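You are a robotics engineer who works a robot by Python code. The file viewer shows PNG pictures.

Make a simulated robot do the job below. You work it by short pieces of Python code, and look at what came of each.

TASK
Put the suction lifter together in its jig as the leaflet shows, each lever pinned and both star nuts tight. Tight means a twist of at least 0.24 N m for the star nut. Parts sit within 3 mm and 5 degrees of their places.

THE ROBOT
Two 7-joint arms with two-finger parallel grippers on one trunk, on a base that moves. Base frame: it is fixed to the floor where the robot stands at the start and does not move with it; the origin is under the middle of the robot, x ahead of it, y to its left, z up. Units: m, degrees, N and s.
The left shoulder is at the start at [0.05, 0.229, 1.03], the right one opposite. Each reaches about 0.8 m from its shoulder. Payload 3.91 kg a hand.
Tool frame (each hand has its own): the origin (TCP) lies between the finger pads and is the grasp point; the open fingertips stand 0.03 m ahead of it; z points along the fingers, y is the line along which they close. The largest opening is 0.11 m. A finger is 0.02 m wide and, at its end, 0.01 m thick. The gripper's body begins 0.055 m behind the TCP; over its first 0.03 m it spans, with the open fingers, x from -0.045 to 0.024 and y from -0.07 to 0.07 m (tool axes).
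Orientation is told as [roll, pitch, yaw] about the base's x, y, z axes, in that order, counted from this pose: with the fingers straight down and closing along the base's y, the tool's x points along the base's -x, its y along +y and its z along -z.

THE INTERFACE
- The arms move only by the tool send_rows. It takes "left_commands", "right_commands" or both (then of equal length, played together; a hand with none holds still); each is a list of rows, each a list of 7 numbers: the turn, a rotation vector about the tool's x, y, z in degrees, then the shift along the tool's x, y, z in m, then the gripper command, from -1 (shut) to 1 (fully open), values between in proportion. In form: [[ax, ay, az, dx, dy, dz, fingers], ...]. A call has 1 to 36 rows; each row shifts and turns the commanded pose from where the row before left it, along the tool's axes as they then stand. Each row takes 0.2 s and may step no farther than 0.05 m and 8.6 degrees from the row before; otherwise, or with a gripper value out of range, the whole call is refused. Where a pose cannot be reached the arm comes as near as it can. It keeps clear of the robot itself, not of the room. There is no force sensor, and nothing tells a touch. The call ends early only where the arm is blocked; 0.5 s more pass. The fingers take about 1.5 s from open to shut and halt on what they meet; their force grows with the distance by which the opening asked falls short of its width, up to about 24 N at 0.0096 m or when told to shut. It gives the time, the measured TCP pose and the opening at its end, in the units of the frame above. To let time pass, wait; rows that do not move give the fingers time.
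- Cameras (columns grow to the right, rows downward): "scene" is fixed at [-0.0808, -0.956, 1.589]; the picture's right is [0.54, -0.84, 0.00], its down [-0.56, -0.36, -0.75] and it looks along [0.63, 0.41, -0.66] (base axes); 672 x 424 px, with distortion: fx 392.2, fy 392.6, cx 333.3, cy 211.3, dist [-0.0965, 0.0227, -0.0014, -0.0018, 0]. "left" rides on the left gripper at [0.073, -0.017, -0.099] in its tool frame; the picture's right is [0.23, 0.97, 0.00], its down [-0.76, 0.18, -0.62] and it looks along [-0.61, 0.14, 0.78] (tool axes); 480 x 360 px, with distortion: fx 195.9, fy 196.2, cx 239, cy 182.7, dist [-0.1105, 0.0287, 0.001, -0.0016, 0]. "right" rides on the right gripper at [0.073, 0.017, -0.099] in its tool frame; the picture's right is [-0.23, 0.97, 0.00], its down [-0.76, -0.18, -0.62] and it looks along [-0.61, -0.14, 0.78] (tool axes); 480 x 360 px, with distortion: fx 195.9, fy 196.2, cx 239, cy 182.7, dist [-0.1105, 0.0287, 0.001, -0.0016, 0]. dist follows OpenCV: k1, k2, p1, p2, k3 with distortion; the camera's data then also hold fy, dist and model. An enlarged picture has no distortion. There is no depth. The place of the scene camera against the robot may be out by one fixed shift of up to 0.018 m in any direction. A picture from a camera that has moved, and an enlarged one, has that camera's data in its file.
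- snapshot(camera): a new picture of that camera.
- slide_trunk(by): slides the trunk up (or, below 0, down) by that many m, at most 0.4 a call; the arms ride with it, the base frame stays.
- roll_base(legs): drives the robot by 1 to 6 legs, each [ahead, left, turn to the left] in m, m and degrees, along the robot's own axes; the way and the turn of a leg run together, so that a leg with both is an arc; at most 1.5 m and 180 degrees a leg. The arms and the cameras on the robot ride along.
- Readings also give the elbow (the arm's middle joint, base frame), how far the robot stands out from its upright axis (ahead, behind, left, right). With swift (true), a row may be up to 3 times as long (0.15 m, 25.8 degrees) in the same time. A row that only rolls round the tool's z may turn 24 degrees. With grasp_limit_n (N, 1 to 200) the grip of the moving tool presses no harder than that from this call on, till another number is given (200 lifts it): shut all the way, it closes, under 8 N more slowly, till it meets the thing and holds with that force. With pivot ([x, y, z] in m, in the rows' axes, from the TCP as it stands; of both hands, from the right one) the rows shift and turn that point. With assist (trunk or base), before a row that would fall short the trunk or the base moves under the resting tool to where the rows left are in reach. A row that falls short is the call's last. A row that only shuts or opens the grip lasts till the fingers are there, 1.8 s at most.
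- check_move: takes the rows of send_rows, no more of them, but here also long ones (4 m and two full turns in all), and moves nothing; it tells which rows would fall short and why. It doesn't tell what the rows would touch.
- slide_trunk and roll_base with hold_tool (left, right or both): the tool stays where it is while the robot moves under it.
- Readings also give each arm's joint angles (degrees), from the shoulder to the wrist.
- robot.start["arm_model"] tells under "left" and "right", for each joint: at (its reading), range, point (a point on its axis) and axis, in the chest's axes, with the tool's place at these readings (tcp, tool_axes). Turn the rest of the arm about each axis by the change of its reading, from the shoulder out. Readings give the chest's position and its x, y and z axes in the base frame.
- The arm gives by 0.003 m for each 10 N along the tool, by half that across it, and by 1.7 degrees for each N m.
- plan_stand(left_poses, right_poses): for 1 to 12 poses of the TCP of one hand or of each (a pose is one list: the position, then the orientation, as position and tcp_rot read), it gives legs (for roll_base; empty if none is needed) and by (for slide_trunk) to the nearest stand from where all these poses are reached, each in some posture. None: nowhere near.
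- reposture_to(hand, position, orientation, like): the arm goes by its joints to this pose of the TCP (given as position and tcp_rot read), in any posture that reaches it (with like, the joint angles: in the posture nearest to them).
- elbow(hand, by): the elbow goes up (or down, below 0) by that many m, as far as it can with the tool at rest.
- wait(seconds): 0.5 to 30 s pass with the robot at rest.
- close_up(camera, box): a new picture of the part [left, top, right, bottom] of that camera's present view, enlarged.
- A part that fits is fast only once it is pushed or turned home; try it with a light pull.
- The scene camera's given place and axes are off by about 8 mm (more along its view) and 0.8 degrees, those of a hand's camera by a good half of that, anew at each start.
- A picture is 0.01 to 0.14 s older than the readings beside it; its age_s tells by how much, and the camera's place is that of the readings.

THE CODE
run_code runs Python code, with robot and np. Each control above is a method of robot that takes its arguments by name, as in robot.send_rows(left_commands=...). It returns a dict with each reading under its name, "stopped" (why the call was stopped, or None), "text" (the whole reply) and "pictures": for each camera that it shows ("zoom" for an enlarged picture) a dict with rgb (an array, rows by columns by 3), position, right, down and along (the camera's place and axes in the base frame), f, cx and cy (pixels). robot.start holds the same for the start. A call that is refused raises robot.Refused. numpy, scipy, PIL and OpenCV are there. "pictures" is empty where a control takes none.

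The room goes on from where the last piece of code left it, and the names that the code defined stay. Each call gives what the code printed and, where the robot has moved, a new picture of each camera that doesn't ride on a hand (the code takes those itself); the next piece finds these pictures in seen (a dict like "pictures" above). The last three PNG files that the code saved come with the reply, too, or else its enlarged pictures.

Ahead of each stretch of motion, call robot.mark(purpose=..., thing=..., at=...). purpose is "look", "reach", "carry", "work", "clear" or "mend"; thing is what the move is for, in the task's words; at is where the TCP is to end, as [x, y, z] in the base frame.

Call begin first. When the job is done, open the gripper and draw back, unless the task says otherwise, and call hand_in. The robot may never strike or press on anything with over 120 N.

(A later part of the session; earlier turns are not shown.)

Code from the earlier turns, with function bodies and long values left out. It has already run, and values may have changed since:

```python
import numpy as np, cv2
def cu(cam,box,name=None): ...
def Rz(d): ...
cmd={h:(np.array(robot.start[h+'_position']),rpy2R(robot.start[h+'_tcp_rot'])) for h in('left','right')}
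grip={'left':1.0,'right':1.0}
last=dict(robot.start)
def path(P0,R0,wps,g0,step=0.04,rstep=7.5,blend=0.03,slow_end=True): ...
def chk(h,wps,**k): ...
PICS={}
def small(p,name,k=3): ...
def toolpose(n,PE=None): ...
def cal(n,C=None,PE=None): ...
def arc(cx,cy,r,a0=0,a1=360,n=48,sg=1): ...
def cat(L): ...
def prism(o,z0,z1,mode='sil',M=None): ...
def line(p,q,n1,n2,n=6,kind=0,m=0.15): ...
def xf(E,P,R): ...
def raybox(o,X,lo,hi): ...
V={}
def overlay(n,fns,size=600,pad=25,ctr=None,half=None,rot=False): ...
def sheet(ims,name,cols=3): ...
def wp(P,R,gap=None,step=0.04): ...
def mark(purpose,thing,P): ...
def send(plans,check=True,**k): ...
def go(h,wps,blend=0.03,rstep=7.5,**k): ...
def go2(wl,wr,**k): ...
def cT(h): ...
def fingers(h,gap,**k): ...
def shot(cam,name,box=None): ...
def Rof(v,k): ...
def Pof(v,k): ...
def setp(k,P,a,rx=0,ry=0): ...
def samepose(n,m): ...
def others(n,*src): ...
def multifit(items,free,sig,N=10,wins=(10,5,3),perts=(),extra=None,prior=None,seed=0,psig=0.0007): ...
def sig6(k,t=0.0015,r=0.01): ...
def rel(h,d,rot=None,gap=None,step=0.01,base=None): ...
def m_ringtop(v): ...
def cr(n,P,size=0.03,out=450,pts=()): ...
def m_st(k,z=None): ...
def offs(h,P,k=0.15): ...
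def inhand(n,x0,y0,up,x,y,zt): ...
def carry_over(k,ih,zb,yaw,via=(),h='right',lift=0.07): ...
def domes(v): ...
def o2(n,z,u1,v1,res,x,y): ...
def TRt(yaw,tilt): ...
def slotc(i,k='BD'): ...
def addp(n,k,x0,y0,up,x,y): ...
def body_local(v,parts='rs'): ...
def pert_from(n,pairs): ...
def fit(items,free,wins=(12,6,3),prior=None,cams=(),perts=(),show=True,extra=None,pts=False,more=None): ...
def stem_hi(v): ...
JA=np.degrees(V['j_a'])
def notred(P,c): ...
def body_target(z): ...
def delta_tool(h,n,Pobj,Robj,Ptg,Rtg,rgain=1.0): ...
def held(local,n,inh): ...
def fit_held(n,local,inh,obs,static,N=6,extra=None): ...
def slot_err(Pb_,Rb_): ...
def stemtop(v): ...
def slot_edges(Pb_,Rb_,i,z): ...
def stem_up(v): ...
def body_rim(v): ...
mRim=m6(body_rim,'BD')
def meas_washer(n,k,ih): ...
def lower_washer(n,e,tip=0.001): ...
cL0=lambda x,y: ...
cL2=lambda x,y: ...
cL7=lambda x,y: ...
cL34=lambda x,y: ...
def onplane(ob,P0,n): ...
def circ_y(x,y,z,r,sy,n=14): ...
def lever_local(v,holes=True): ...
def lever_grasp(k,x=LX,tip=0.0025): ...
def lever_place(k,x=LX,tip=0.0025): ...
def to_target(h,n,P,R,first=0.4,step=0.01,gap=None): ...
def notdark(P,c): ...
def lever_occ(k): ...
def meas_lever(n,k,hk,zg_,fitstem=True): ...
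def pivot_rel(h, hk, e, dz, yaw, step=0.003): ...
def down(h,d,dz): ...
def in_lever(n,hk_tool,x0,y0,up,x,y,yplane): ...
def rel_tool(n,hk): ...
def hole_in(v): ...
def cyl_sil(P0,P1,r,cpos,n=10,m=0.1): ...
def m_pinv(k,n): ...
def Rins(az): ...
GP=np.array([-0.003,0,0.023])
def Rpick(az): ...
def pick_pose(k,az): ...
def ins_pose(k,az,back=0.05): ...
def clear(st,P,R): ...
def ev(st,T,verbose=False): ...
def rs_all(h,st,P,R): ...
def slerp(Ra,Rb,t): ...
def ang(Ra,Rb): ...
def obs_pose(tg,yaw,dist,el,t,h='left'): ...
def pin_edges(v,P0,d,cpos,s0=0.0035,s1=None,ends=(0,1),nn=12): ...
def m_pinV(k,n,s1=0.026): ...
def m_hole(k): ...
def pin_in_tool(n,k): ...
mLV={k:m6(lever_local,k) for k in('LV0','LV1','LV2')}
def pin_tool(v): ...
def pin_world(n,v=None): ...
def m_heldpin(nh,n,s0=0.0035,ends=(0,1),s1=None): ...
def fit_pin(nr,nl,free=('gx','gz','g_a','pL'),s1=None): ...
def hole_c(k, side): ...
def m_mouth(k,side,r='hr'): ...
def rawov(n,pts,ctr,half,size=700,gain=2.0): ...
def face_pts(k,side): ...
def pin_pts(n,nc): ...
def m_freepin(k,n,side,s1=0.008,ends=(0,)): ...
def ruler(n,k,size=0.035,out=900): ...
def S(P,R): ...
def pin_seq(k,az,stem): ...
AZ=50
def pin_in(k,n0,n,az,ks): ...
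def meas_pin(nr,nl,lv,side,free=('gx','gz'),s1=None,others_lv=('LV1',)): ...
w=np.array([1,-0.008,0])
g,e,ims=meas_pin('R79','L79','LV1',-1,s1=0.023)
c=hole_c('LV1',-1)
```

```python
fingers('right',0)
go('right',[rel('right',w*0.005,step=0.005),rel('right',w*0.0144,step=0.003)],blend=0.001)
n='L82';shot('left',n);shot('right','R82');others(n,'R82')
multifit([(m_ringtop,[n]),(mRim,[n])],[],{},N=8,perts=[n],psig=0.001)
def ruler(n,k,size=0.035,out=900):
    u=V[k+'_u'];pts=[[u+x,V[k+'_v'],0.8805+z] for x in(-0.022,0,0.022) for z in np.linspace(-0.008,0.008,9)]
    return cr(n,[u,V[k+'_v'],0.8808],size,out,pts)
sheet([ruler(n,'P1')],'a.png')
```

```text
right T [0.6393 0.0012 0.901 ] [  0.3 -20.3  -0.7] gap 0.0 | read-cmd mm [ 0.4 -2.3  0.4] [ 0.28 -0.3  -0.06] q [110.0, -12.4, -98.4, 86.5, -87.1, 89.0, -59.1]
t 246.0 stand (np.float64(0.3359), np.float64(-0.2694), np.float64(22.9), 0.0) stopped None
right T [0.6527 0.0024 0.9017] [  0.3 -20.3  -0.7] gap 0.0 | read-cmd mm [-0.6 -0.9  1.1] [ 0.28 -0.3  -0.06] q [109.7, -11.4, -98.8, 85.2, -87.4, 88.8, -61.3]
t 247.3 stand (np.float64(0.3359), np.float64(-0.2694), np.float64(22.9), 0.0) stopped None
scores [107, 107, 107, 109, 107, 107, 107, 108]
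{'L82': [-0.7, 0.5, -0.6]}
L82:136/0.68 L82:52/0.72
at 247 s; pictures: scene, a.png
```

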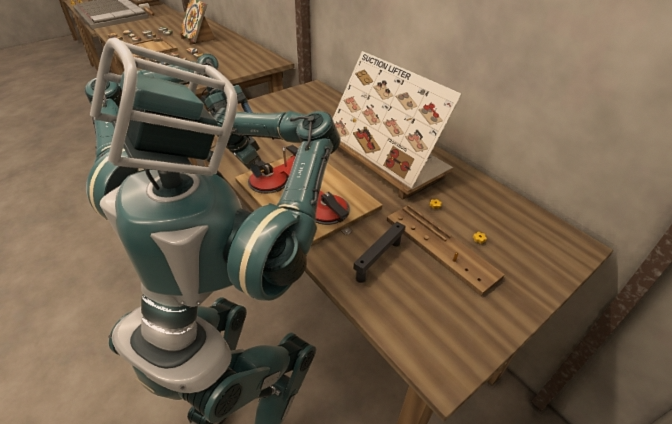

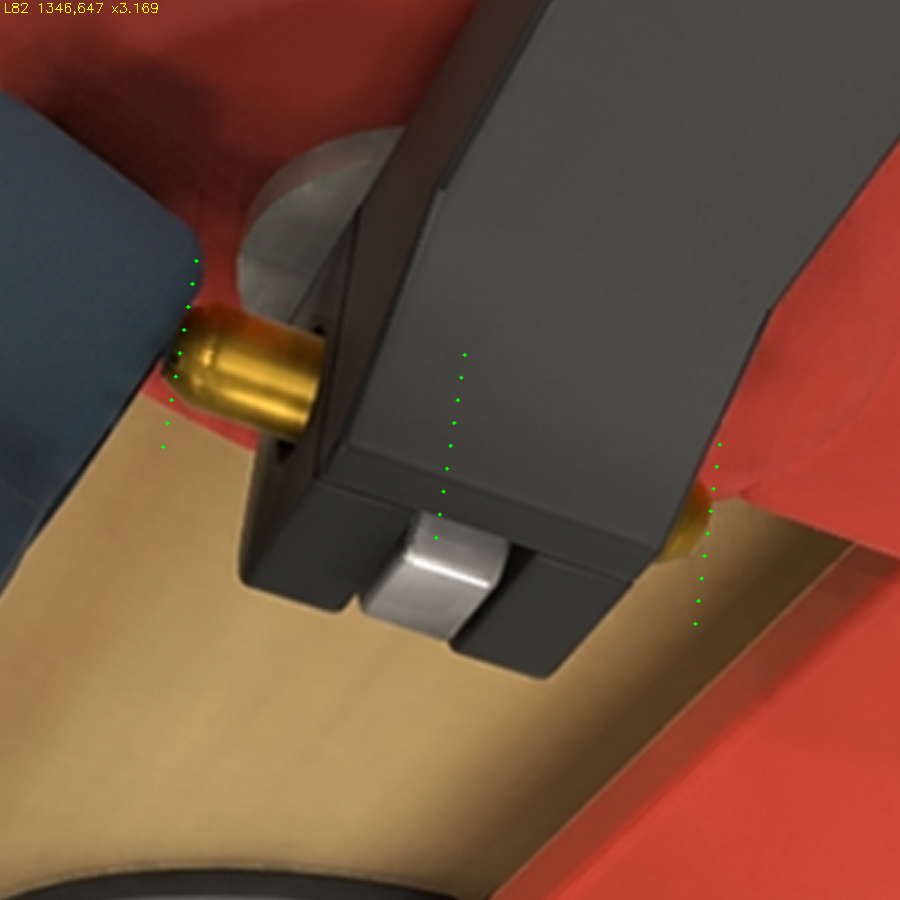

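```python
Pc,Rc=cT('right')
mark('clear','pin',Pc+[-0.012,-0.03,0.06])
wr=[wp(Pc+[-0.008,0,0.002],Rc,None,0.008),wp(Pc+[-0.012,-0.03,0.06],Rc,0.01,0.03)]
go('right',wr)
P,R=pick_pose('N1',AZ);w=Rz(AZ)@[1,0,0]
o=np.array([-0.0015,-0.002,0.0])
wr=[wp([0.66,-0.16,0.985],TRt(-25,12),0.02),wp([0.77,-0.43,1.0],TRt(-90,-20),0.02),wp(P-0.04*w+[0,0,0.055],R,0.02),wp(P-0.025*w+[0,0,0.012]-o,R,0.02,0.02)]
Po,Ro_=obs_pose([0.74,-0.223,0.88],280,0.285,58,38)
wl=[wp(Po,Ro_,0.09,0.016)]
mark('reach','pin',P)
go2(wl,wr)
n='R83';shot('right',n);small(PICS[n],'a.png')
ms={k:m_pinV(k,n,0.026) for k in('N1',)}
multifit([(ms[k],[n]) for k in ms],[],{},N=16,perts=[n],psig=0.0015,wins=(20,8,3))
sheet([overlay(n,[ms['N1']],600)],'b.png')
```

```text
right T [ 0.6422 -0.0272  0.9624] [  0.5 -20.2  -0.8] gap 0.0101 | read-cmd mm [ 0.9 -0.6  1.8] [ 0.47 -0.21 -0.09] q [115.7, -6.5, -92.5, 91.2, -82.2, 94.2, -60.2]
t 249.3 stand (np.float64(0.3359), np.float64(-0.2694), np.float64(22.9), 0.0) stopped None
left T [ 0.7363 -0.0983  0.9989] [ -0.  -37.6 -79.5] gap 0.0903 | read-cmd mm [1.1 0.4 0.4] [0.39 0.07 0.5 ] q [124.0, 28.1, -113.6, 95.3, -30.6, 56.7, 125.4]
right T [ 0.8751 -0.6151  0.8793] [  -0.2   70.  -130.1] gap 0.0199 | read-cmd mm [-0.4 -2.3  1. ] [0.04 0.05 0.09] q [129.7, 125.8, -120.7, 100.5, -52.0, 54.0, -65.0]
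t 254.5 stand (np.float64(0.336), np.float64(-0.2694), np.float64(22.9), -0.0004) stopped None
scores [30, 30, 30, 30, 30, 30, 30, 30, 30, 30, 30, 30, 30, 30, 30, 22]
{'R83': [0.8, 0.6, 1.0]}
R83:33/0.23
at 255 s; pictures: scene, a.png, b.png
```

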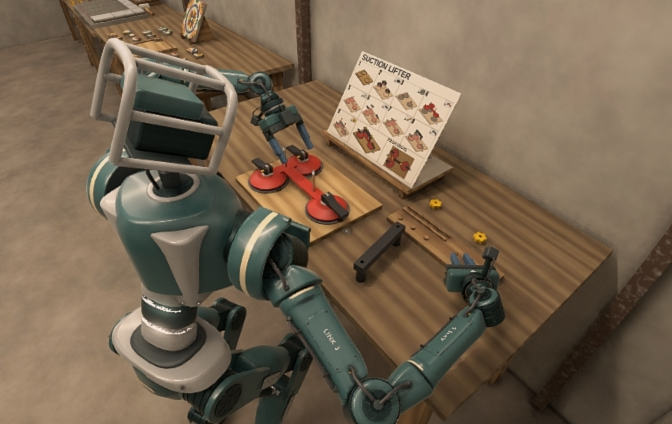

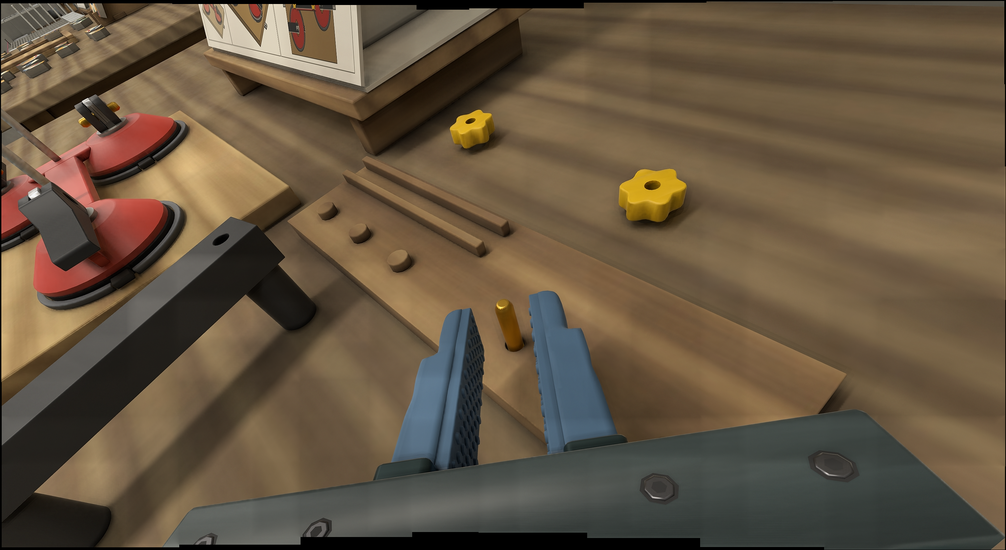

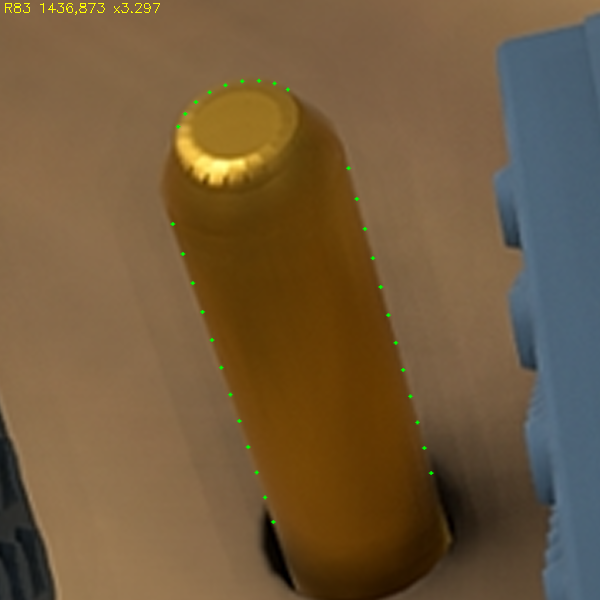

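```python
GP0=GP.copy();GP=GP0+[0,0.0004,0.0017]
pin_in('N1','R83','R84',AZ,('N1',))
GP=GP0
```

```text
[ 13.21924983  17.86501465 -11.71622328] [-0.00826502  0.05566516 -0.04964705]
right T [ 0.8883 -0.5966  0.8665] [  -0.4   69.9 -130.4] gap 0.0199 | read-cmd mm [-0.4 -1.6 -0.1] [0.02 0.14 0.  ] q [132.7, 123.9, -126.2, 100.4, -53.1, 50.3, -64.7]
t 255.5 stand (np.float64(0.3359), np.float64(-0.2694), np.float64(22.9), -0.0018) stopped None
scores [30, 30, 30, 29, 6, 6, 26, 29, 29, 30]
{'R84': [1.5, -0.3, 0.2]}
R84:33/0.29
[-2.41355446 -0.58749343 24.06375353] [-0.003   0.0004  0.0247]
at 256 s; pictures: scene, a.png
```

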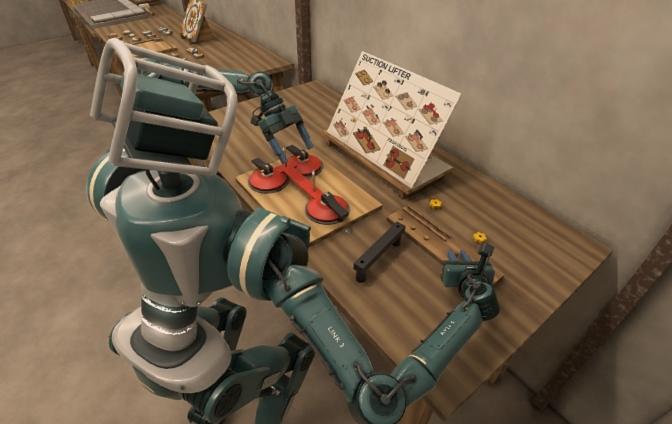

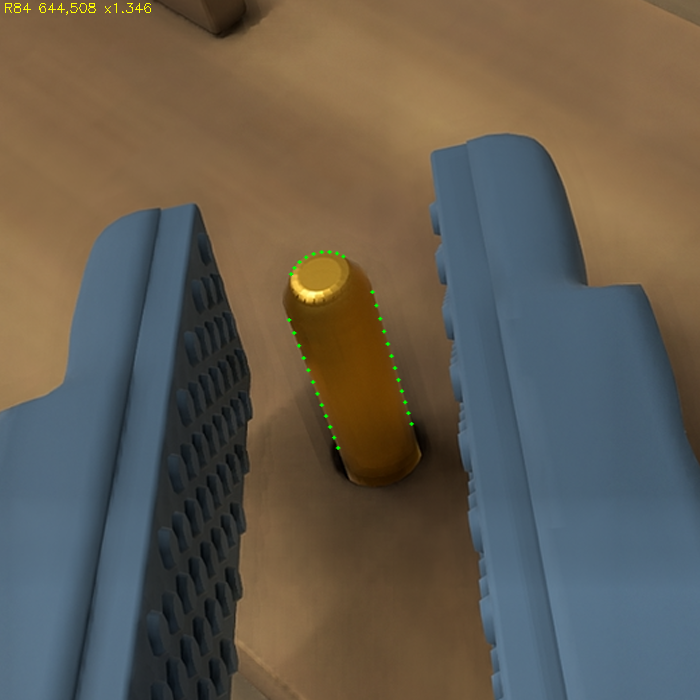

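```python
fingers('right',0)
Pi,Ri=ins_pose('P0',JA,0.06)
mark('carry','pin',Pi)
Pc,Rc=cT('right')
wr=[wp(Pc+[0,0,0.016],Rc,None,0.006),wp(Pc+[0,0,0.06],Rc,None,0.025),wp([0.78,-0.48,0.99],TRt(-90,-20)),wp([Pi[0]+0.005,Pi[1]-0.08,0.96],TRt(-22,12)),wp(Pi+[-0.002,-0.010,0.017],Ri,None,0.03),wp(Pi+[-0.001,0.0012,0.001],Ri,None,0.01)]
print(last['right_finger_gap'],chk('right',wr)[:200])
pl=path(*cmd['right'],wr[:2],grip['right'],blend=0.003);pl=pl[:-1]+path(pl[-2][0],pl[-2][1],wr[1:],grip['right'])
send({'right':pl})
shot('right','R85');shot('left','L85');small(PICS['L85'],'b.png')
V.update(gx=-0.0015,gz=0.023,gy=0,g_a=0)
g,e,ims=meas_pin('R85','L85','LV0',-1);sheet(ims,'a.png')
```

```text
right T [ 0.8883 -0.5966  0.8665] [  -0.4   69.9 -130.4] gap 0.0063 | read-cmd mm [-0.4 -1.6 -0.1] [0.02 0.14 0.  ] q [132.6, 123.9, -126.1, 100.4, -53.1, 50.3, -64.7]
t 256.3 stand (np.float64(0.3359), np.float64(-0.2694), np.float64(22.9), -0.0018) stopped None
0.0063 every row is in reach
right T [ 0.6885 -0.2223  0.9032] [  0.5 -20.   -0.9] gap 0.0063 | read-cmd mm [ 0.2 -0.9  0.8] [ 0.47 -0.01 -0.19] q [110.9, 30.4, -97.0, 132.2, -90.9, 91.7, -55.6]
t 262.7 stand (np.float64(0.3359), np.float64(-0.2694), np.float64(22.9), -0.0026) stopped None
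scores [73, 73, 73, 73, 73, 25, 72, 73, 39, 72, 72, 73, 73, 73]
{'R85': [-0.2, 0.2, 0.2]}
R85:77/0.74 R85:29/0.58 R85:9/0.37
scores [115, 115, 115, 115, 115, 115, 115, 115]
{'L85': [0.1, 1.1, 0.1]}
L85:87/0.92 L85:32/0.46 L85:65/0.37
scores [39, 39, 39, 39, 39, 39, 39, 39, 39, 39]
gx=-1.57(0.09) gz=22.61(0.10)
R85:8/0.31 L85:36/0.18
tip [ 0.7335 -0.2227  0.882 ] dir [ 0.9999 -0.0153 -0.0023] to face mm 13.27 miss v,z mm [0.85 1.39] end out mm 57.27
at 263 s; pictures: scene, b.png, a.png
```

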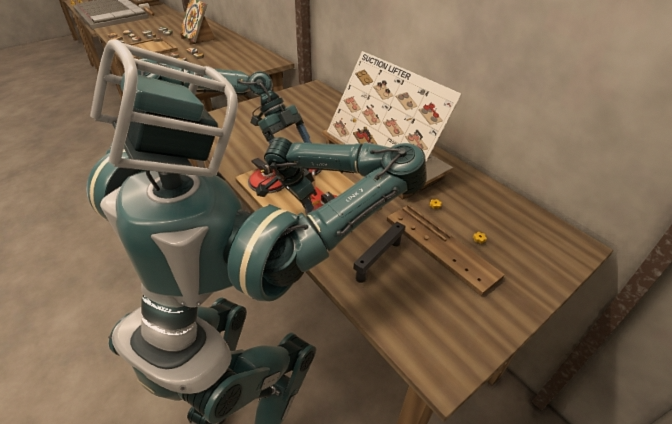

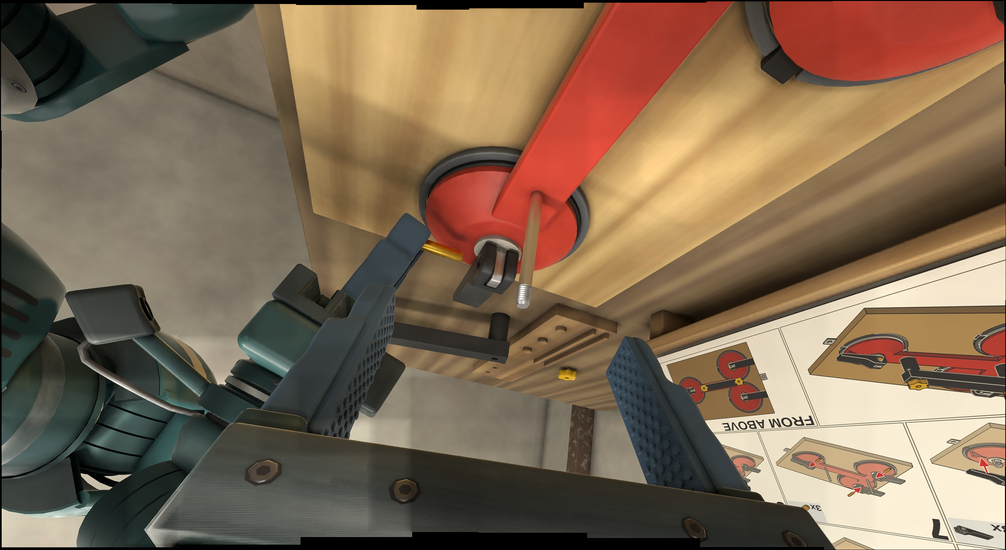

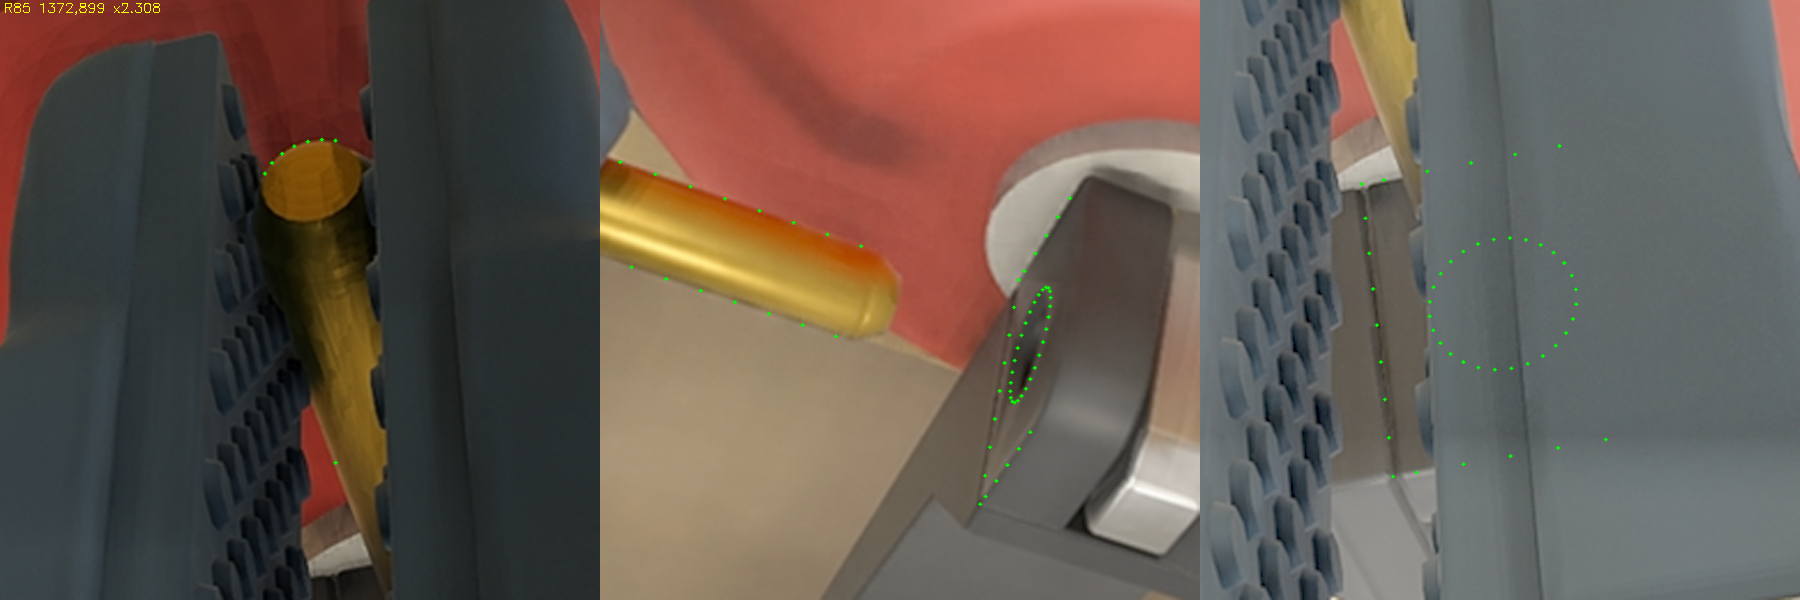

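```python
w=np.array([1,-0.009,0]);dd=w*0.0108+[0,-0.0009,-0.0014]
mark('work','pin',cT('right')[0]+w*0.038+[0,0,-0.0014])
go('right',[rel('right',dd*[0.4,0.9,0.9],step=0.004),rel('right',dd,step=0.003)],blend=0.002)
shot('right','R86');shot('left','L86')
g,e,ims=meas_pin('R86','L86','LV0',-1,s1=0.038);sheet(ims,'a.png')
```

```text
right T [ 0.6996 -0.2226  0.9041] [  0.5 -20.   -0.9] gap 0.0063 | read-cmd mm [ 0.5 -0.1  3.1] [ 0.47 -0.01 -0.19] q [110.5, 31.8, -97.5, 131.2, -91.8, 91.5, -58.0]
t 263.8 stand (np.float64(0.3359), np.float64(-0.2694), np.float64(22.9), -0.0026) stopped None
scores [71, 72, 71, 70, 71, 53, 71, 71, 38, 71, 71, 71, 69, 71]
{'R86': [-0.9, -0.4, -0.7]}
R86:78/0.89 R86:30/0.58 R86:13/0.46
scores [107, 107, 107, 107, 107, 107, 107, 107]
{'L86': [0.0, 1.0, 0.1]}
L86:84/1.04 L86:31/0.35 L86:67/0.42
scores [26, 26, 26, 26, 26, 26, 26, 26, 26, 26]
gx=-1.66(0.13) gz=22.72(0.14)
R86:8/0.23 L86:24/0.27
tip [ 0.7446 -0.2241  0.8813] dir [ 9.999e-01 -1.380e-02 -9.000e-04] to face mm 2.13 miss v,z mm [-0.44  0.74] end out mm 46.13
at 264 s; pictures: scene, a.png
```

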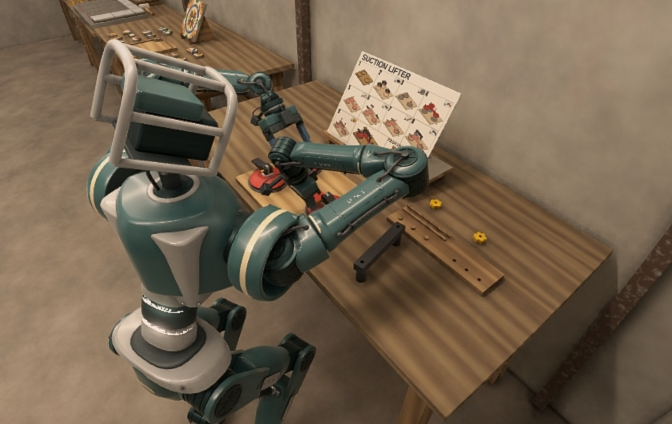

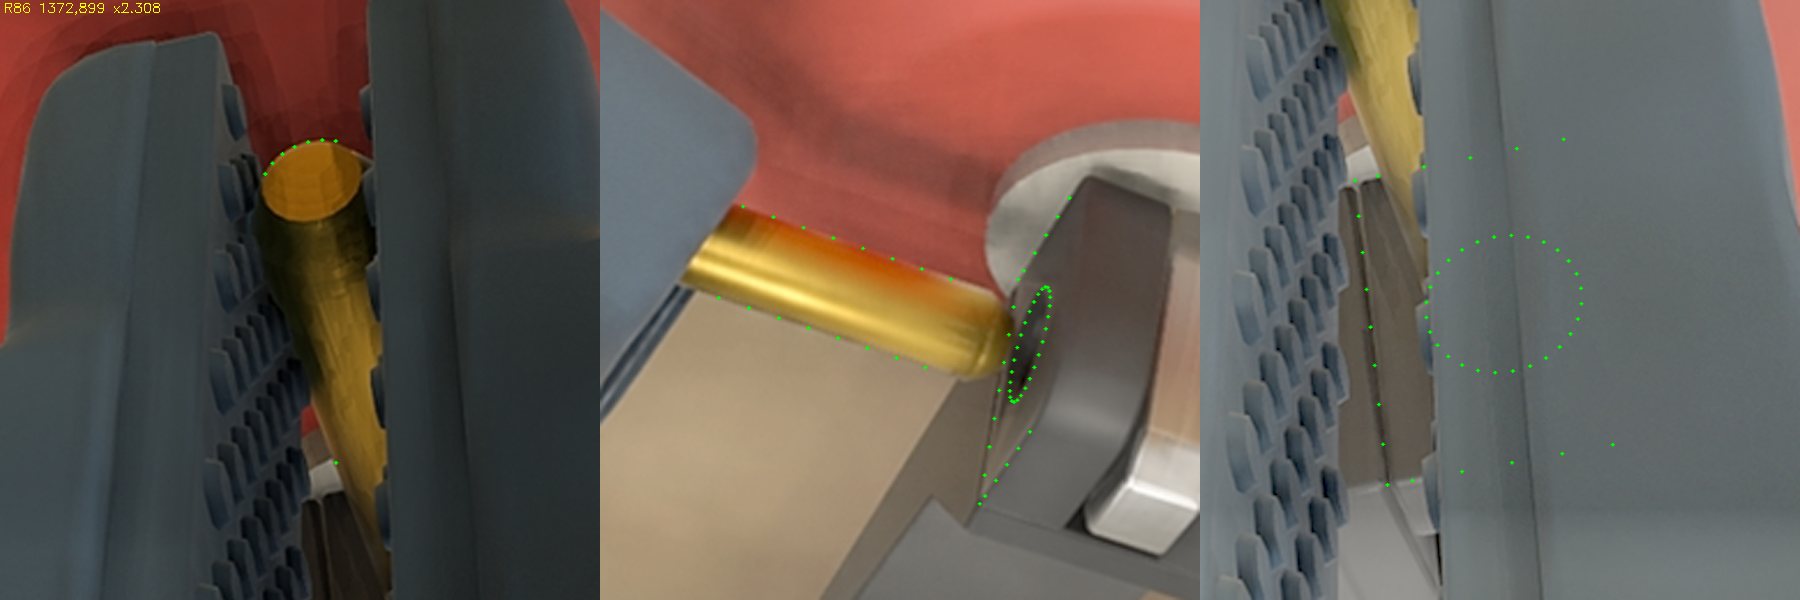

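```python
cv_=np.array([0,0.0004,-0.0008])
go('right',[rel('right',w*0.002+cv_,step=0.002),rel('right',w*0.0155+cv_,step=0.003)],blend=0.001)
shot('right','R87');shot('left','L87')
g,e,ims=meas_pin('R87','L87','LV0',-1,s1=0.026);sheet(ims,'a.png')
```

```text
right T [ 0.7131 -0.2235  0.901 ] [  0.5 -19.9  -1. ] gap 0.0066 | read-cmd mm [-1.5 -1.3  0.8] [ 0.47  0.09 -0.29] q [110.0, 33.1, -98.0, 129.4, -92.8, 91.1, -61.1]
t 265.3 stand (np.float64(0.3359), np.float64(-0.2694), np.float64(22.9), -0.0026) stopped None
scores [62, 62, 62, 60, 62, 30, 62, 62, 38, 62, 61, 62, 62, 63]
{'R87': [-0.1, -0.5, 0.3]}
R87:74/0.99 R87:32/0.51 R87:16/1.55
scores [86, 87, 86, 86, 87, 86, 86, 86]
{'L87': [-0.2, 1.1, 0.1]}
L87:86/0.90 L87:32/0.39 L87:61/1.75
scores [27, 27, 27, 27, 27, 16, 27, 27, 27, 27]
gx=-1.68(0.13) gz=22.78(0.14)
R87:8/0.24 L87:24/0.35
tip [ 0.7594 -0.2238  0.8803] dir [ 0.9999 -0.0138 -0.0016] to face mm -12.59 miss v,z mm [ 0.09 -0.23] end out mm 31.41
at 265 s; pictures: scene, a.png
```

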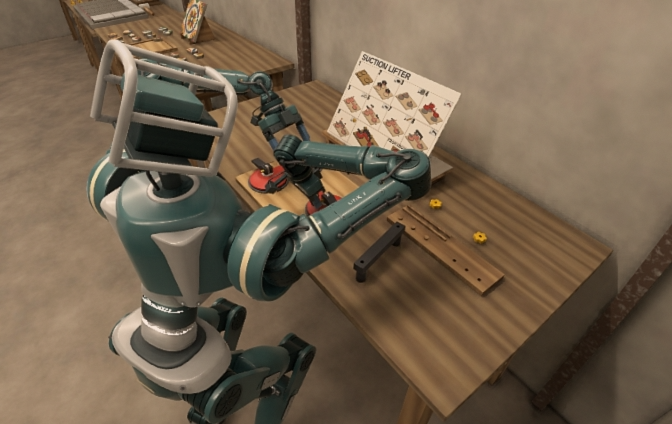

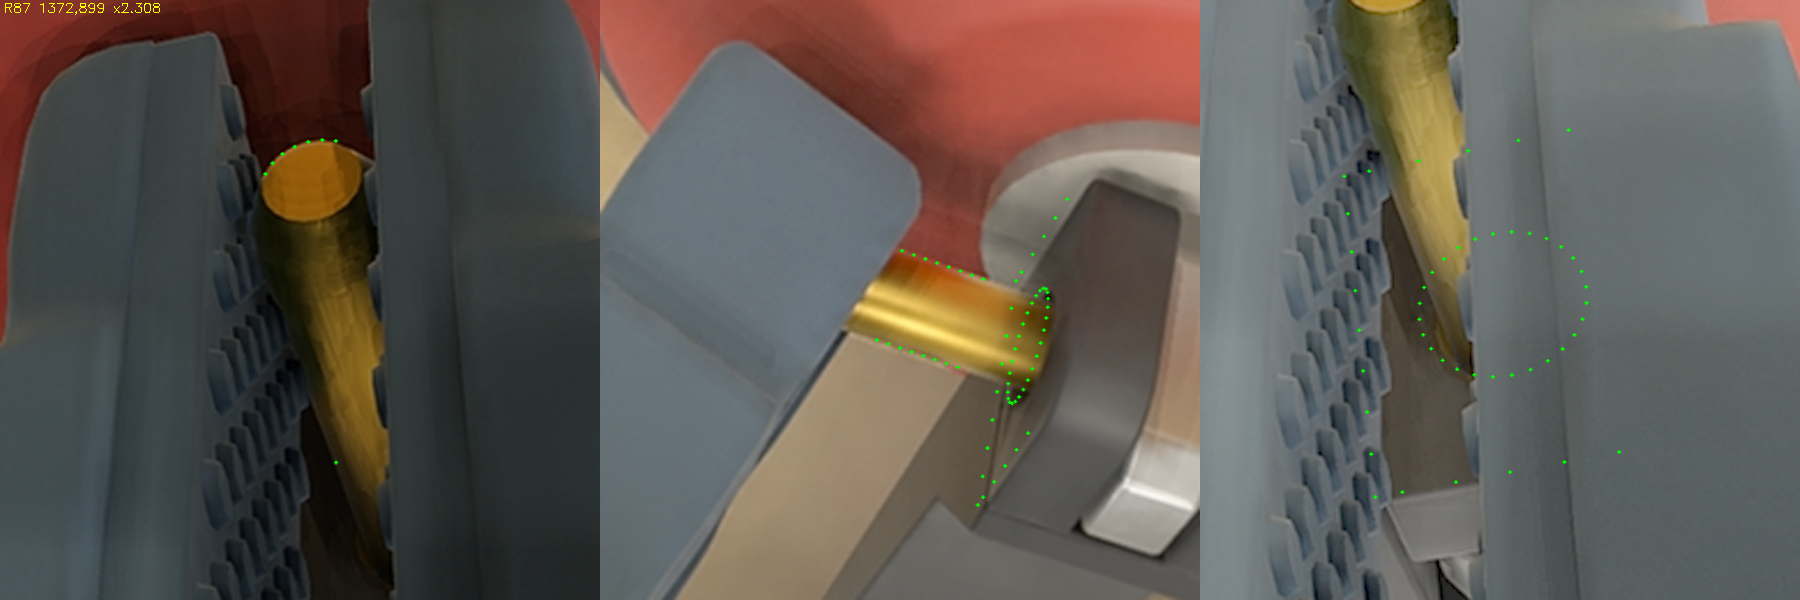

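```python
go('right',[rel('right',w*0.012+[0,0,0.0001],step=0.003)])
shot('left','L88',box=[170,90,300,170])
fingers('right',0.016)
go('right',[rel('right',-w*0.0225+[0,0,-0.0005],step=0.008)])
shot('right','R89');shot('left','L89')
others('L89','R89')
for n in('L89','R89'): multifit([(m_ringtop,[n]),(mRim,[n])],[],{},N=10,perts=[n],psig=0.001)
samepose('L88','L89')
multifit([(mLV['LV0'],['L89','R89'])],['LV0_u','LV0_v','LV0_a'],sig6('LV0',0.0007,0.01),N=8)
c=hole_c('LV0',-1)
setp('Q0',[c[0]-0.019,-0.2236,0.8795],np.radians(JA))
multifit([(m_freepin('Q0',n,-1,0.017),[n]) for n in('L89','R89')],['Q0_u','Q0_v','Q0_z'],sig6('Q0',0.0009),N=12,wins=(12,6,3))
print(toolpose('R89')[0],toolpose('R81')[0])
sheet([cr('L88',c-[0.008,0,0],0.035,600),overlay('L89',[m_freepin('Q0','L89',-1,0.017)],600,ctr=c-[0.008,0,0],half=140),overlay('R89',[m_freepin('Q0','R89',-1,0.017)],600,ctr=c-[0.008,0,0],half=170)],'a.png')
```

```text
right T [ 0.7267 -0.2235  0.9015] [  0.5 -20.1  -1.1] gap 0.0066 | read-cmd mm [ 0.1 -1.2  1.2] [ 0.47 -0.11 -0.39] q [110.1, 34.1, -99.4, 127.7, -93.8, 89.9, -63.6]
t 266.7 stand (np.float64(0.3359), np.float64(-0.2694), np.float64(22.9), -0.0006) stopped None
right T [ 0.7282 -0.2238  0.9   ] [  0.3 -20.   -1.1] gap 0.0155 | read-cmd mm [ 1.6 -1.5 -0.3] [ 0.28 -0.   -0.46] q [110.0, 34.0, -99.5, 127.6, -93.8, 90.0, -63.7]
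t 267.3 stand (np.float64(0.336), np.float64(-0.2694), np.float64(22.9), -0.0008) stopped None
right T [ 0.7046 -0.2238  0.9005] [  0.3 -20.   -1.1] gap 0.0155 | read-cmd mm [ 0.5 -1.6  0.7] [ 0.28 -0.   -0.46] q [110.4, 32.0, -98.4, 130.5, -92.5, 90.9, -58.9]
t 268.4 stand (np.float64(0.3359), np.float64(-0.2694), np.float64(22.9), -0.0007) stopped None
scores [74, 74, 74, 74, 74, 74, 74, 74, 74, 74]
{'L89': [-0.1, 1.1, 0.1]}
L89:88/0.79 L89:32/0.29
scores [59, 59, 59, 59, 58, 45, 58, 58, 34, 58]
{'R89': [-0.1, 0.6, -0.2]}
R89:72/0.84 R89:27/0.76
scores [56, 55, 56, 55, 55, 55, 55, 55]
LV0_u=760.46(0.10) LV0_v=-222.96(0.09) LV0_a=89.46(0.16)
L89:66/0.45 R89:23/0.57
scores [34, 35, 34, 32, 34, 24, 34, 34, 32, 35, 35, 34]
Q0_u=728.81(0.15) Q0_v=-223.15(0.08) Q0_z=879.90(0.12)
L89:28/0.39 R89:16/0.11
[ 0.70398037 -0.22326084  0.9001757 ] [0.64029324 0.00142618 0.89992685]
at 268 s; pictures: scene, a.png
```

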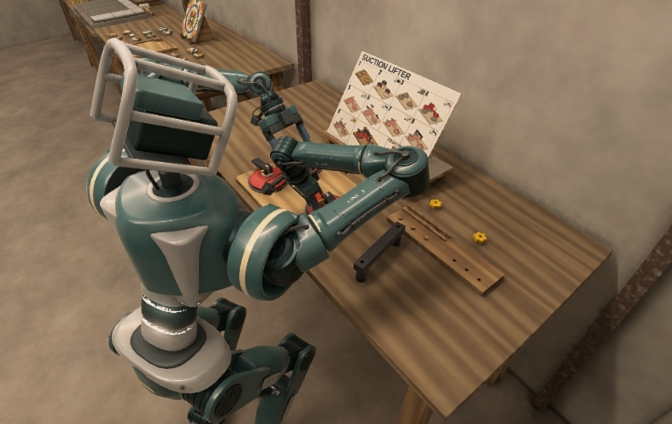

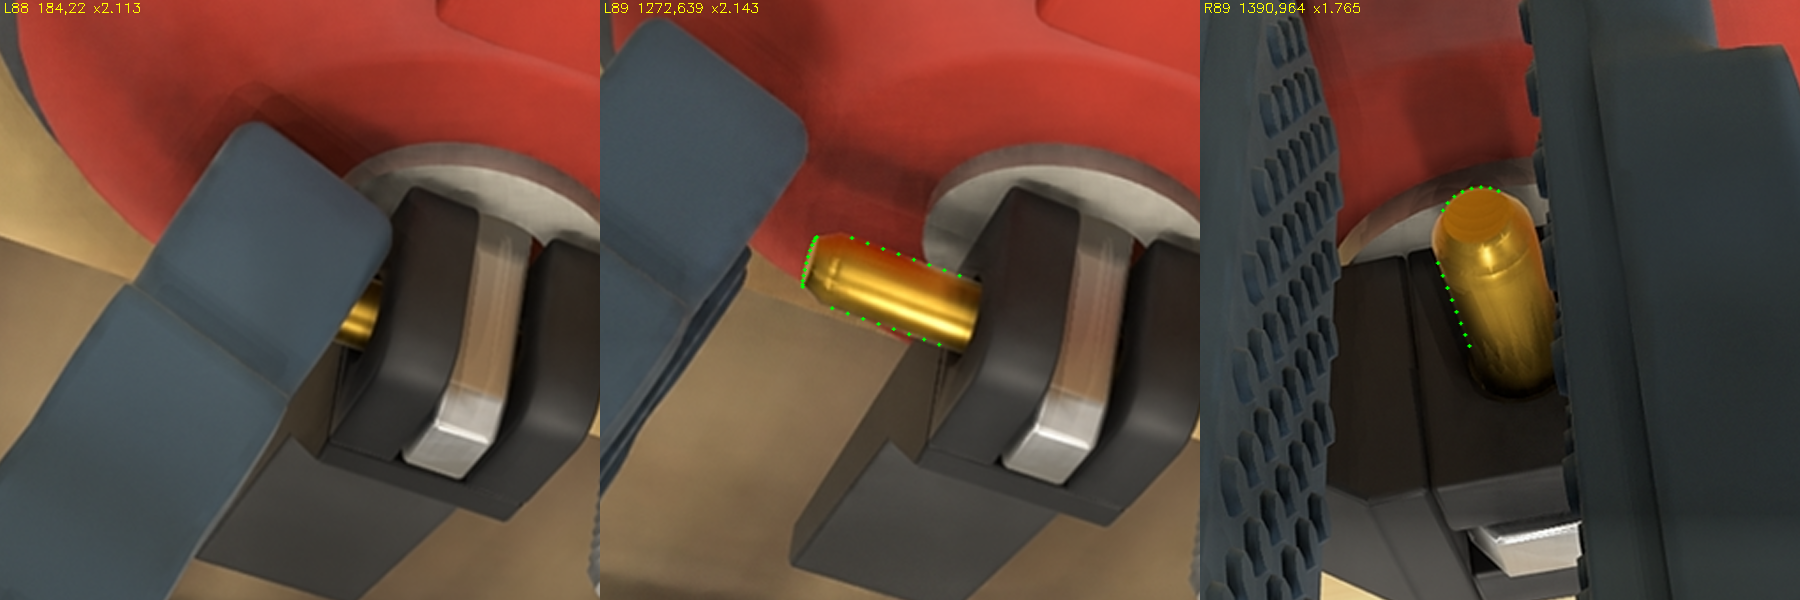

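```python
fingers('right',0)
go('right',[rel('right',w*0.005,step=0.005),rel('right',w*0.0164,step=0.003)],blend=0.001)
n='L90';shot('left',n);shot('right','R90');others(n,'R90')
multifit([(m_ringtop,[n]),(mRim,[n])],[],{},N=8,perts=[n],psig=0.001)
sheet([ruler(n,'P0')],'a.png')
```

```text
right T [ 0.7045 -0.2238  0.9005] [  0.3 -20.   -1.1] gap 0.0 | read-cmd mm [ 0.4 -1.7  0.7] [ 0.28 -0.   -0.46] q [110.4, 32.0, -98.4, 130.5, -92.5, 90.9, -58.9]
t 268.9 stand (np.float64(0.3359), np.float64(-0.2694), np.float64(22.9), -0.0007) stopped None
right T [ 0.7208 -0.2245  0.9003] [  0.3 -20.   -1.1] gap 0.0 | read-cmd mm [ 0.3 -2.3  0.5] [ 0.28 -0.   -0.46] q [109.9, 33.7, -99.0, 128.6, -93.6, 90.5, -62.3]
t 270.4 stand (np.float64(0.3359), np.float64(-0.2694), np.float64(22.9), -0.0007) stopped None
scores [75, 75, 75, 75, 75, 76, 75, 75]
{'L90': [-0.0, 1.0, 0.0]}
L90:87/0.69 L90:33/0.36
at 270 s; pictures: scene, a.png
```

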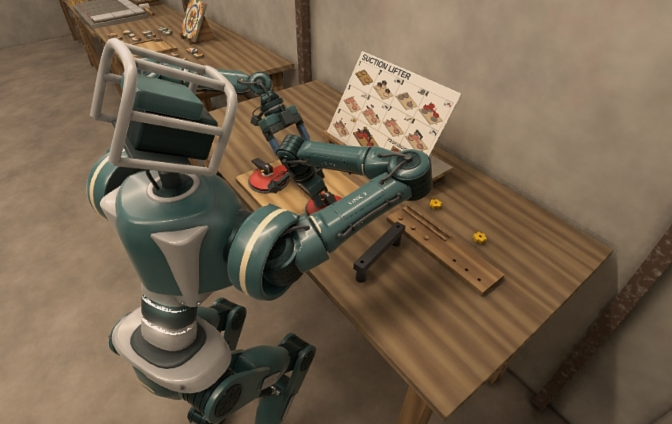

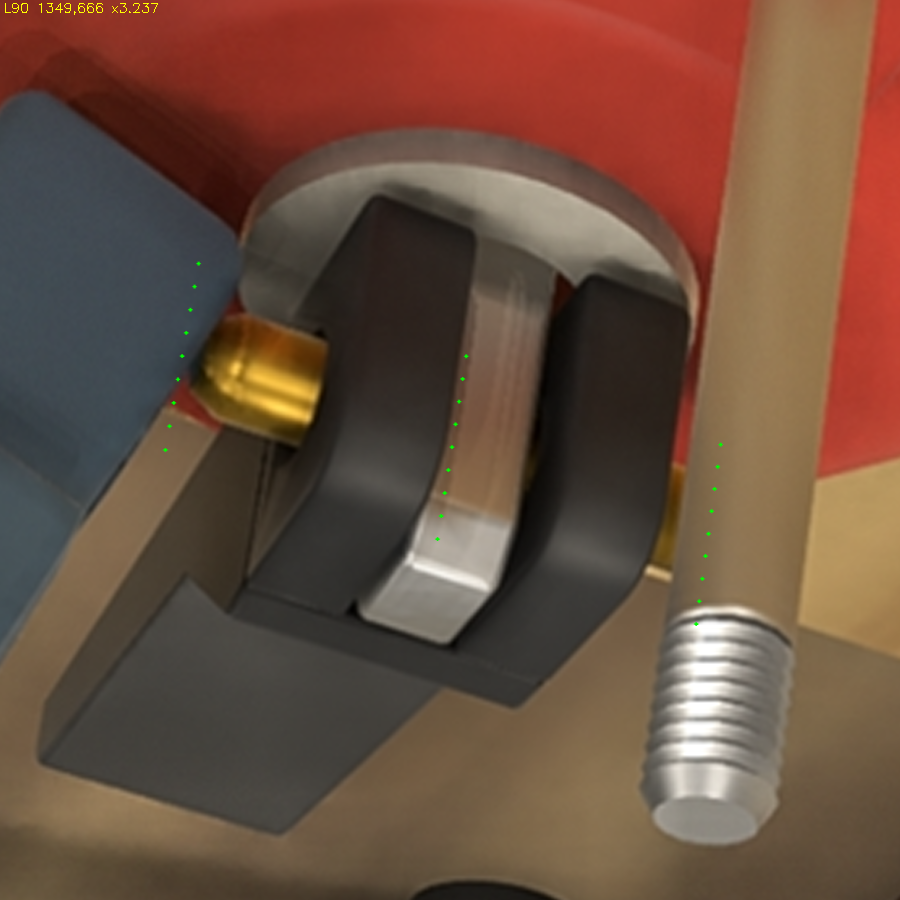

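```python
hN=np.array([0.6807,-0.4686,0.881]);hF=np.array([0.8365,-0.4324,0.881])
ims=[cr('R83',hF-[0,0,0.025],0.055,600,[hF,hF-[0,0,0.0624]]),cr('R73',hN-[0,0,0.03],0.05,600,[hN,hN-[0,0,0.0624]]),cr('R72',hF-[0,0,0.015],0.05,600,[hF,hF-[0,0,0.0624]]),
     cr('L85',(hN+hF)/2,0.13,600,[hN,hF]),cr('R76',hF,0.1,600,[hF]),cr('L85',[0.76,-0.159,0.925],0.02,600,[[0.76,-0.159,0.937]])]
sheet(ims,'a.png')
z=cu('scene',[340,205,420,295],'b.png')
```

```text
at 270 s; pictures: a.png, b.png
```

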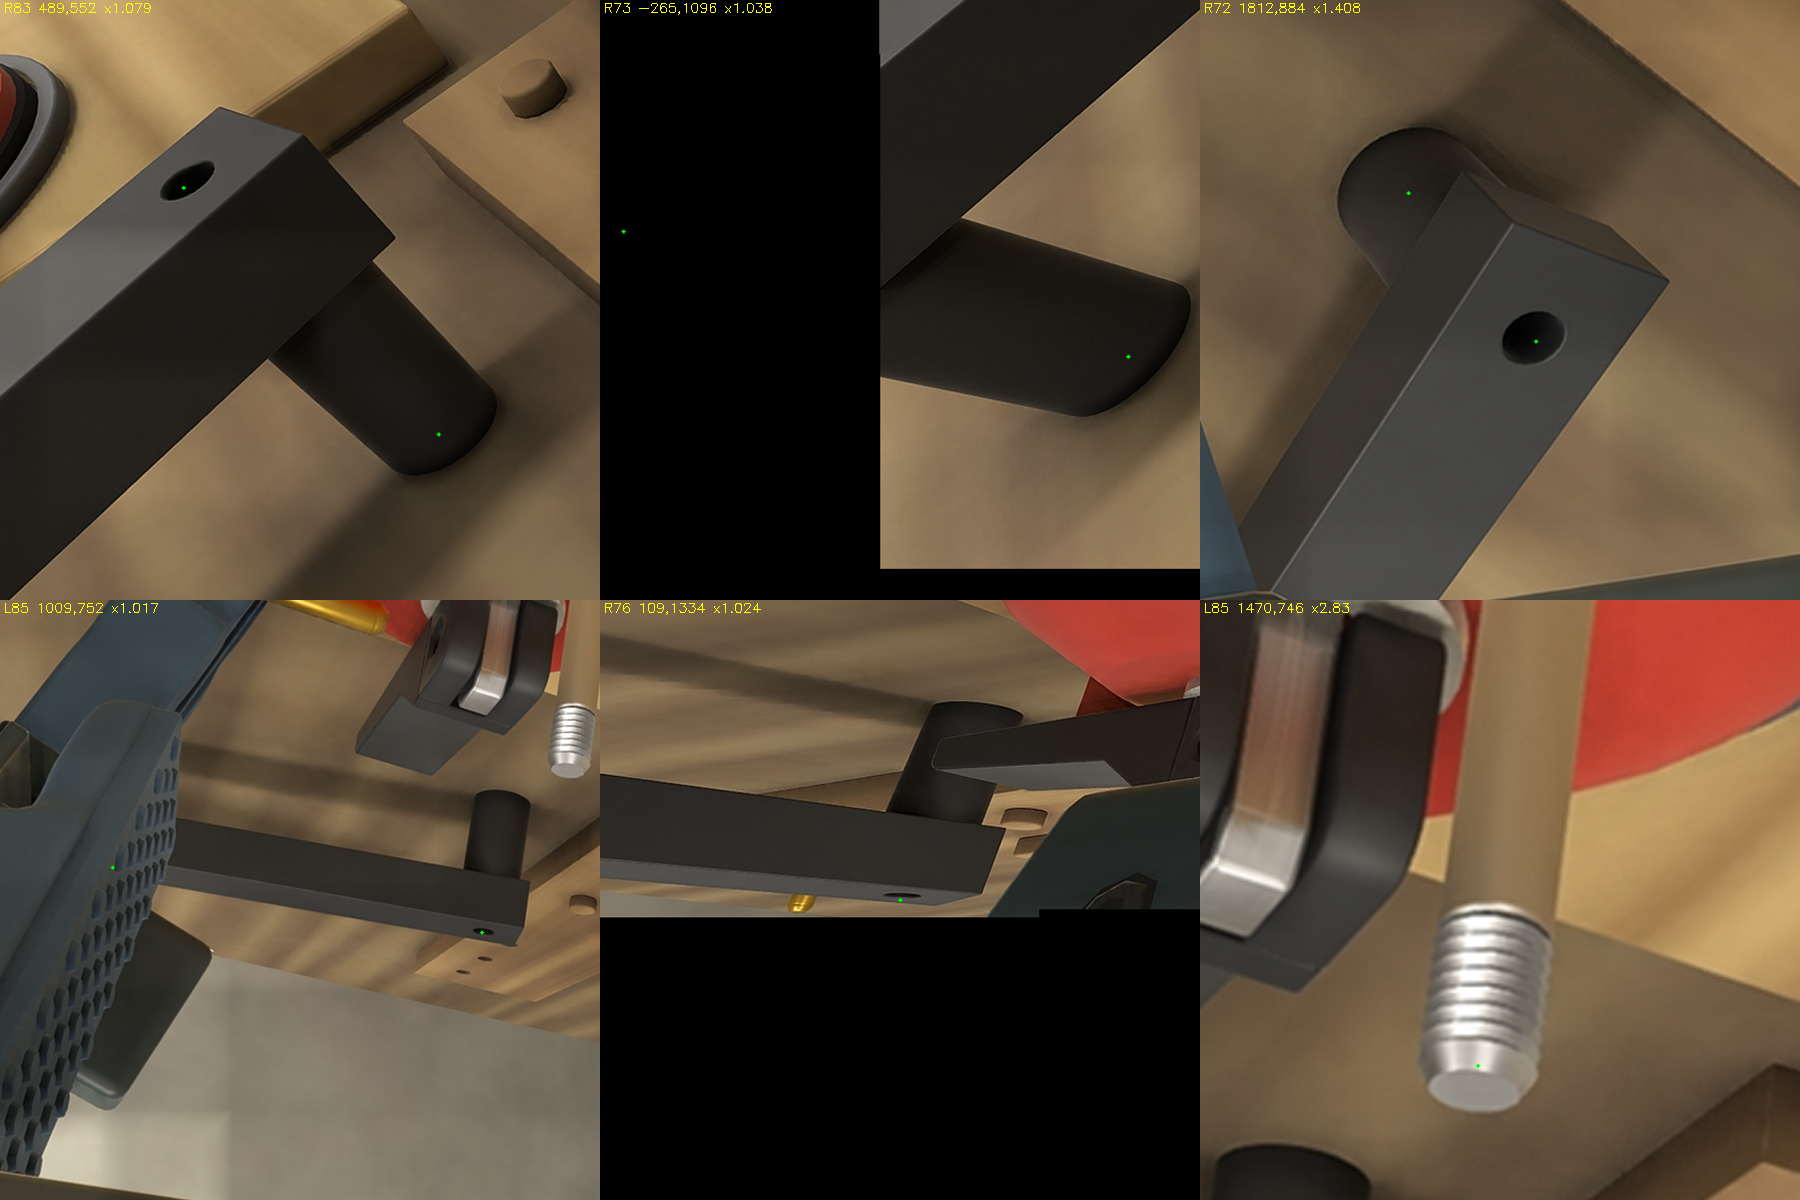

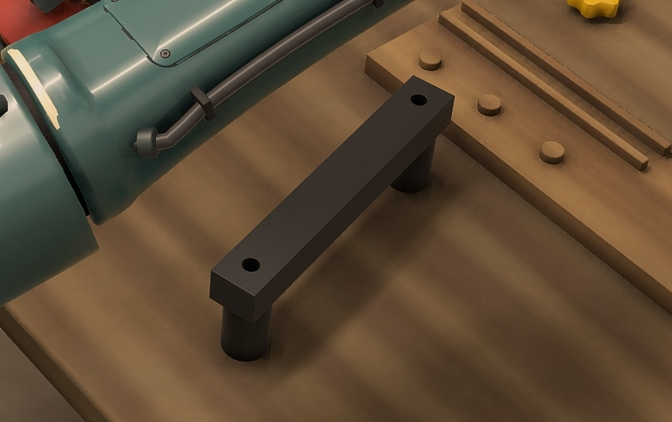

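```python
V.update(hs=0.08,hl=0.095,hw=0.014,hH=0.0624,hb=0.04,hlr=0.013,hhr=0.0045)
setp('HD',[*((hN+hF)/2)[:2],V['ZT']],np.arctan2(*(hF-hN)[1::-1]))
def handle_local(v,cl,holes=True):
    l,w,H,b=v['hl'],v['hw'],v['hH'],v['hb'];L=[]
    for s in(-1,1):
        L+= [line((-l,s*w,H),(l,s*w,H),(0,s,0),(0,0,1),24,1,0.02),line((-l,s*w,b),(l,s*w,b),(0,s,0),(0,0,-1),16,0,0.16),
             line((s*l,-w,H),(s*l,w,H),(s,0,0),(0,0,1),6,1),line((s*l,-w,b),(s*l,w,b),(s,0,0),(0,0,-1),4,0)]
        for t in(-1,1): L.append(line((s*l,t*w,b),(s*l,t*w,H),(s,0,0),(0,t,0),4,0))
        x=s*v['hs'];L.append(cyl_sil(np.array([x,0,0.002]),np.array([x,0,0.022]),v['hlr'],cl,5))
        L.append(prism(arc(x,0,v['hlr'],n=20),0.0004,None))
        if holes:
            E=prism(arc(x,0,v['hhr'],n=16),None,H,'all');L.append((E[0],E[1],E[3],E[3],E[4]))
    return cat(L)
def m_handle(k,n):
    cp=cal(n)['position'];cl=Rof(V,k).T@(cp-Pof(V,k))
    return lambda v: xf(handle_local(v,cl),Pof(v,k),Rof(v,k))
def handle_occ(k):
    def ex(P,c):
        R=Rof(V,k);o=R.T@(c['position']-Pof(V,k));Y=(P-Pof(V,k))@R;e=0.0005
        return ~raybox(o,Y,[-V['hl']+e,-V['hw']+e,V['hb']+e],[V['hl']-e,V['hw']-e,V['hH']-e])
    return ex
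ns=['R72','R73','R83','L85']
for it in range(2):
    items=[(m_handle('HD',n),[n]) for n in ns]
    multifit(items,['HD_u','HD_v','HD_a','hl','hw','hH','hb','hlr','hhr','hs'],{'HD_u':0.001,'HD_v':0.001,'HD_a':0.005,'hl':0.001,'hw':0.0007,'hH':0.001,'hb':0.0015,'hlr':0.0005},N=8,wins=(20,10,4),extra=handle_occ('HD'),prior={'hs':(0.08,0.0003)})
sheet([overlay(n,[m_handle('HD',n)],700) for n in ns],'a.png',2)
```

```text
scores [139, 139, 135, 138, 109, 139, 129, 138]
HD_u=759.44(0.08) HD_v=-448.84(0.11) HD_a=12.71(0.08) hl=96.30(0.12) hw=13.83(0.11) hH=62.31(0.06) hb=40.97(0.12) hlr=12.99(0.05) hhr=4.64(0.13) hs=80.37(0.06)
R72:40/1.24 R73:92/1.00 R83:89/0.70 L85:79/1.08
scores [137, 137, 137, 136, 138, 137, 137, 138]
HD_u=759.44(0.08) HD_v=-448.84(0.11) HD_a=12.71(0.08) hl=96.30(0.12) hw=13.82(0.11) hH=62.31(0.06) hb=40.97(0.12) hlr=12.99(0.05) hhr=4.64(0.13) hs=80.37(0.06)
R72:40/1.24 R73:92/1.01 R83:89/0.70 L85:79/1.08
at 270 s; pictures: a.png
```

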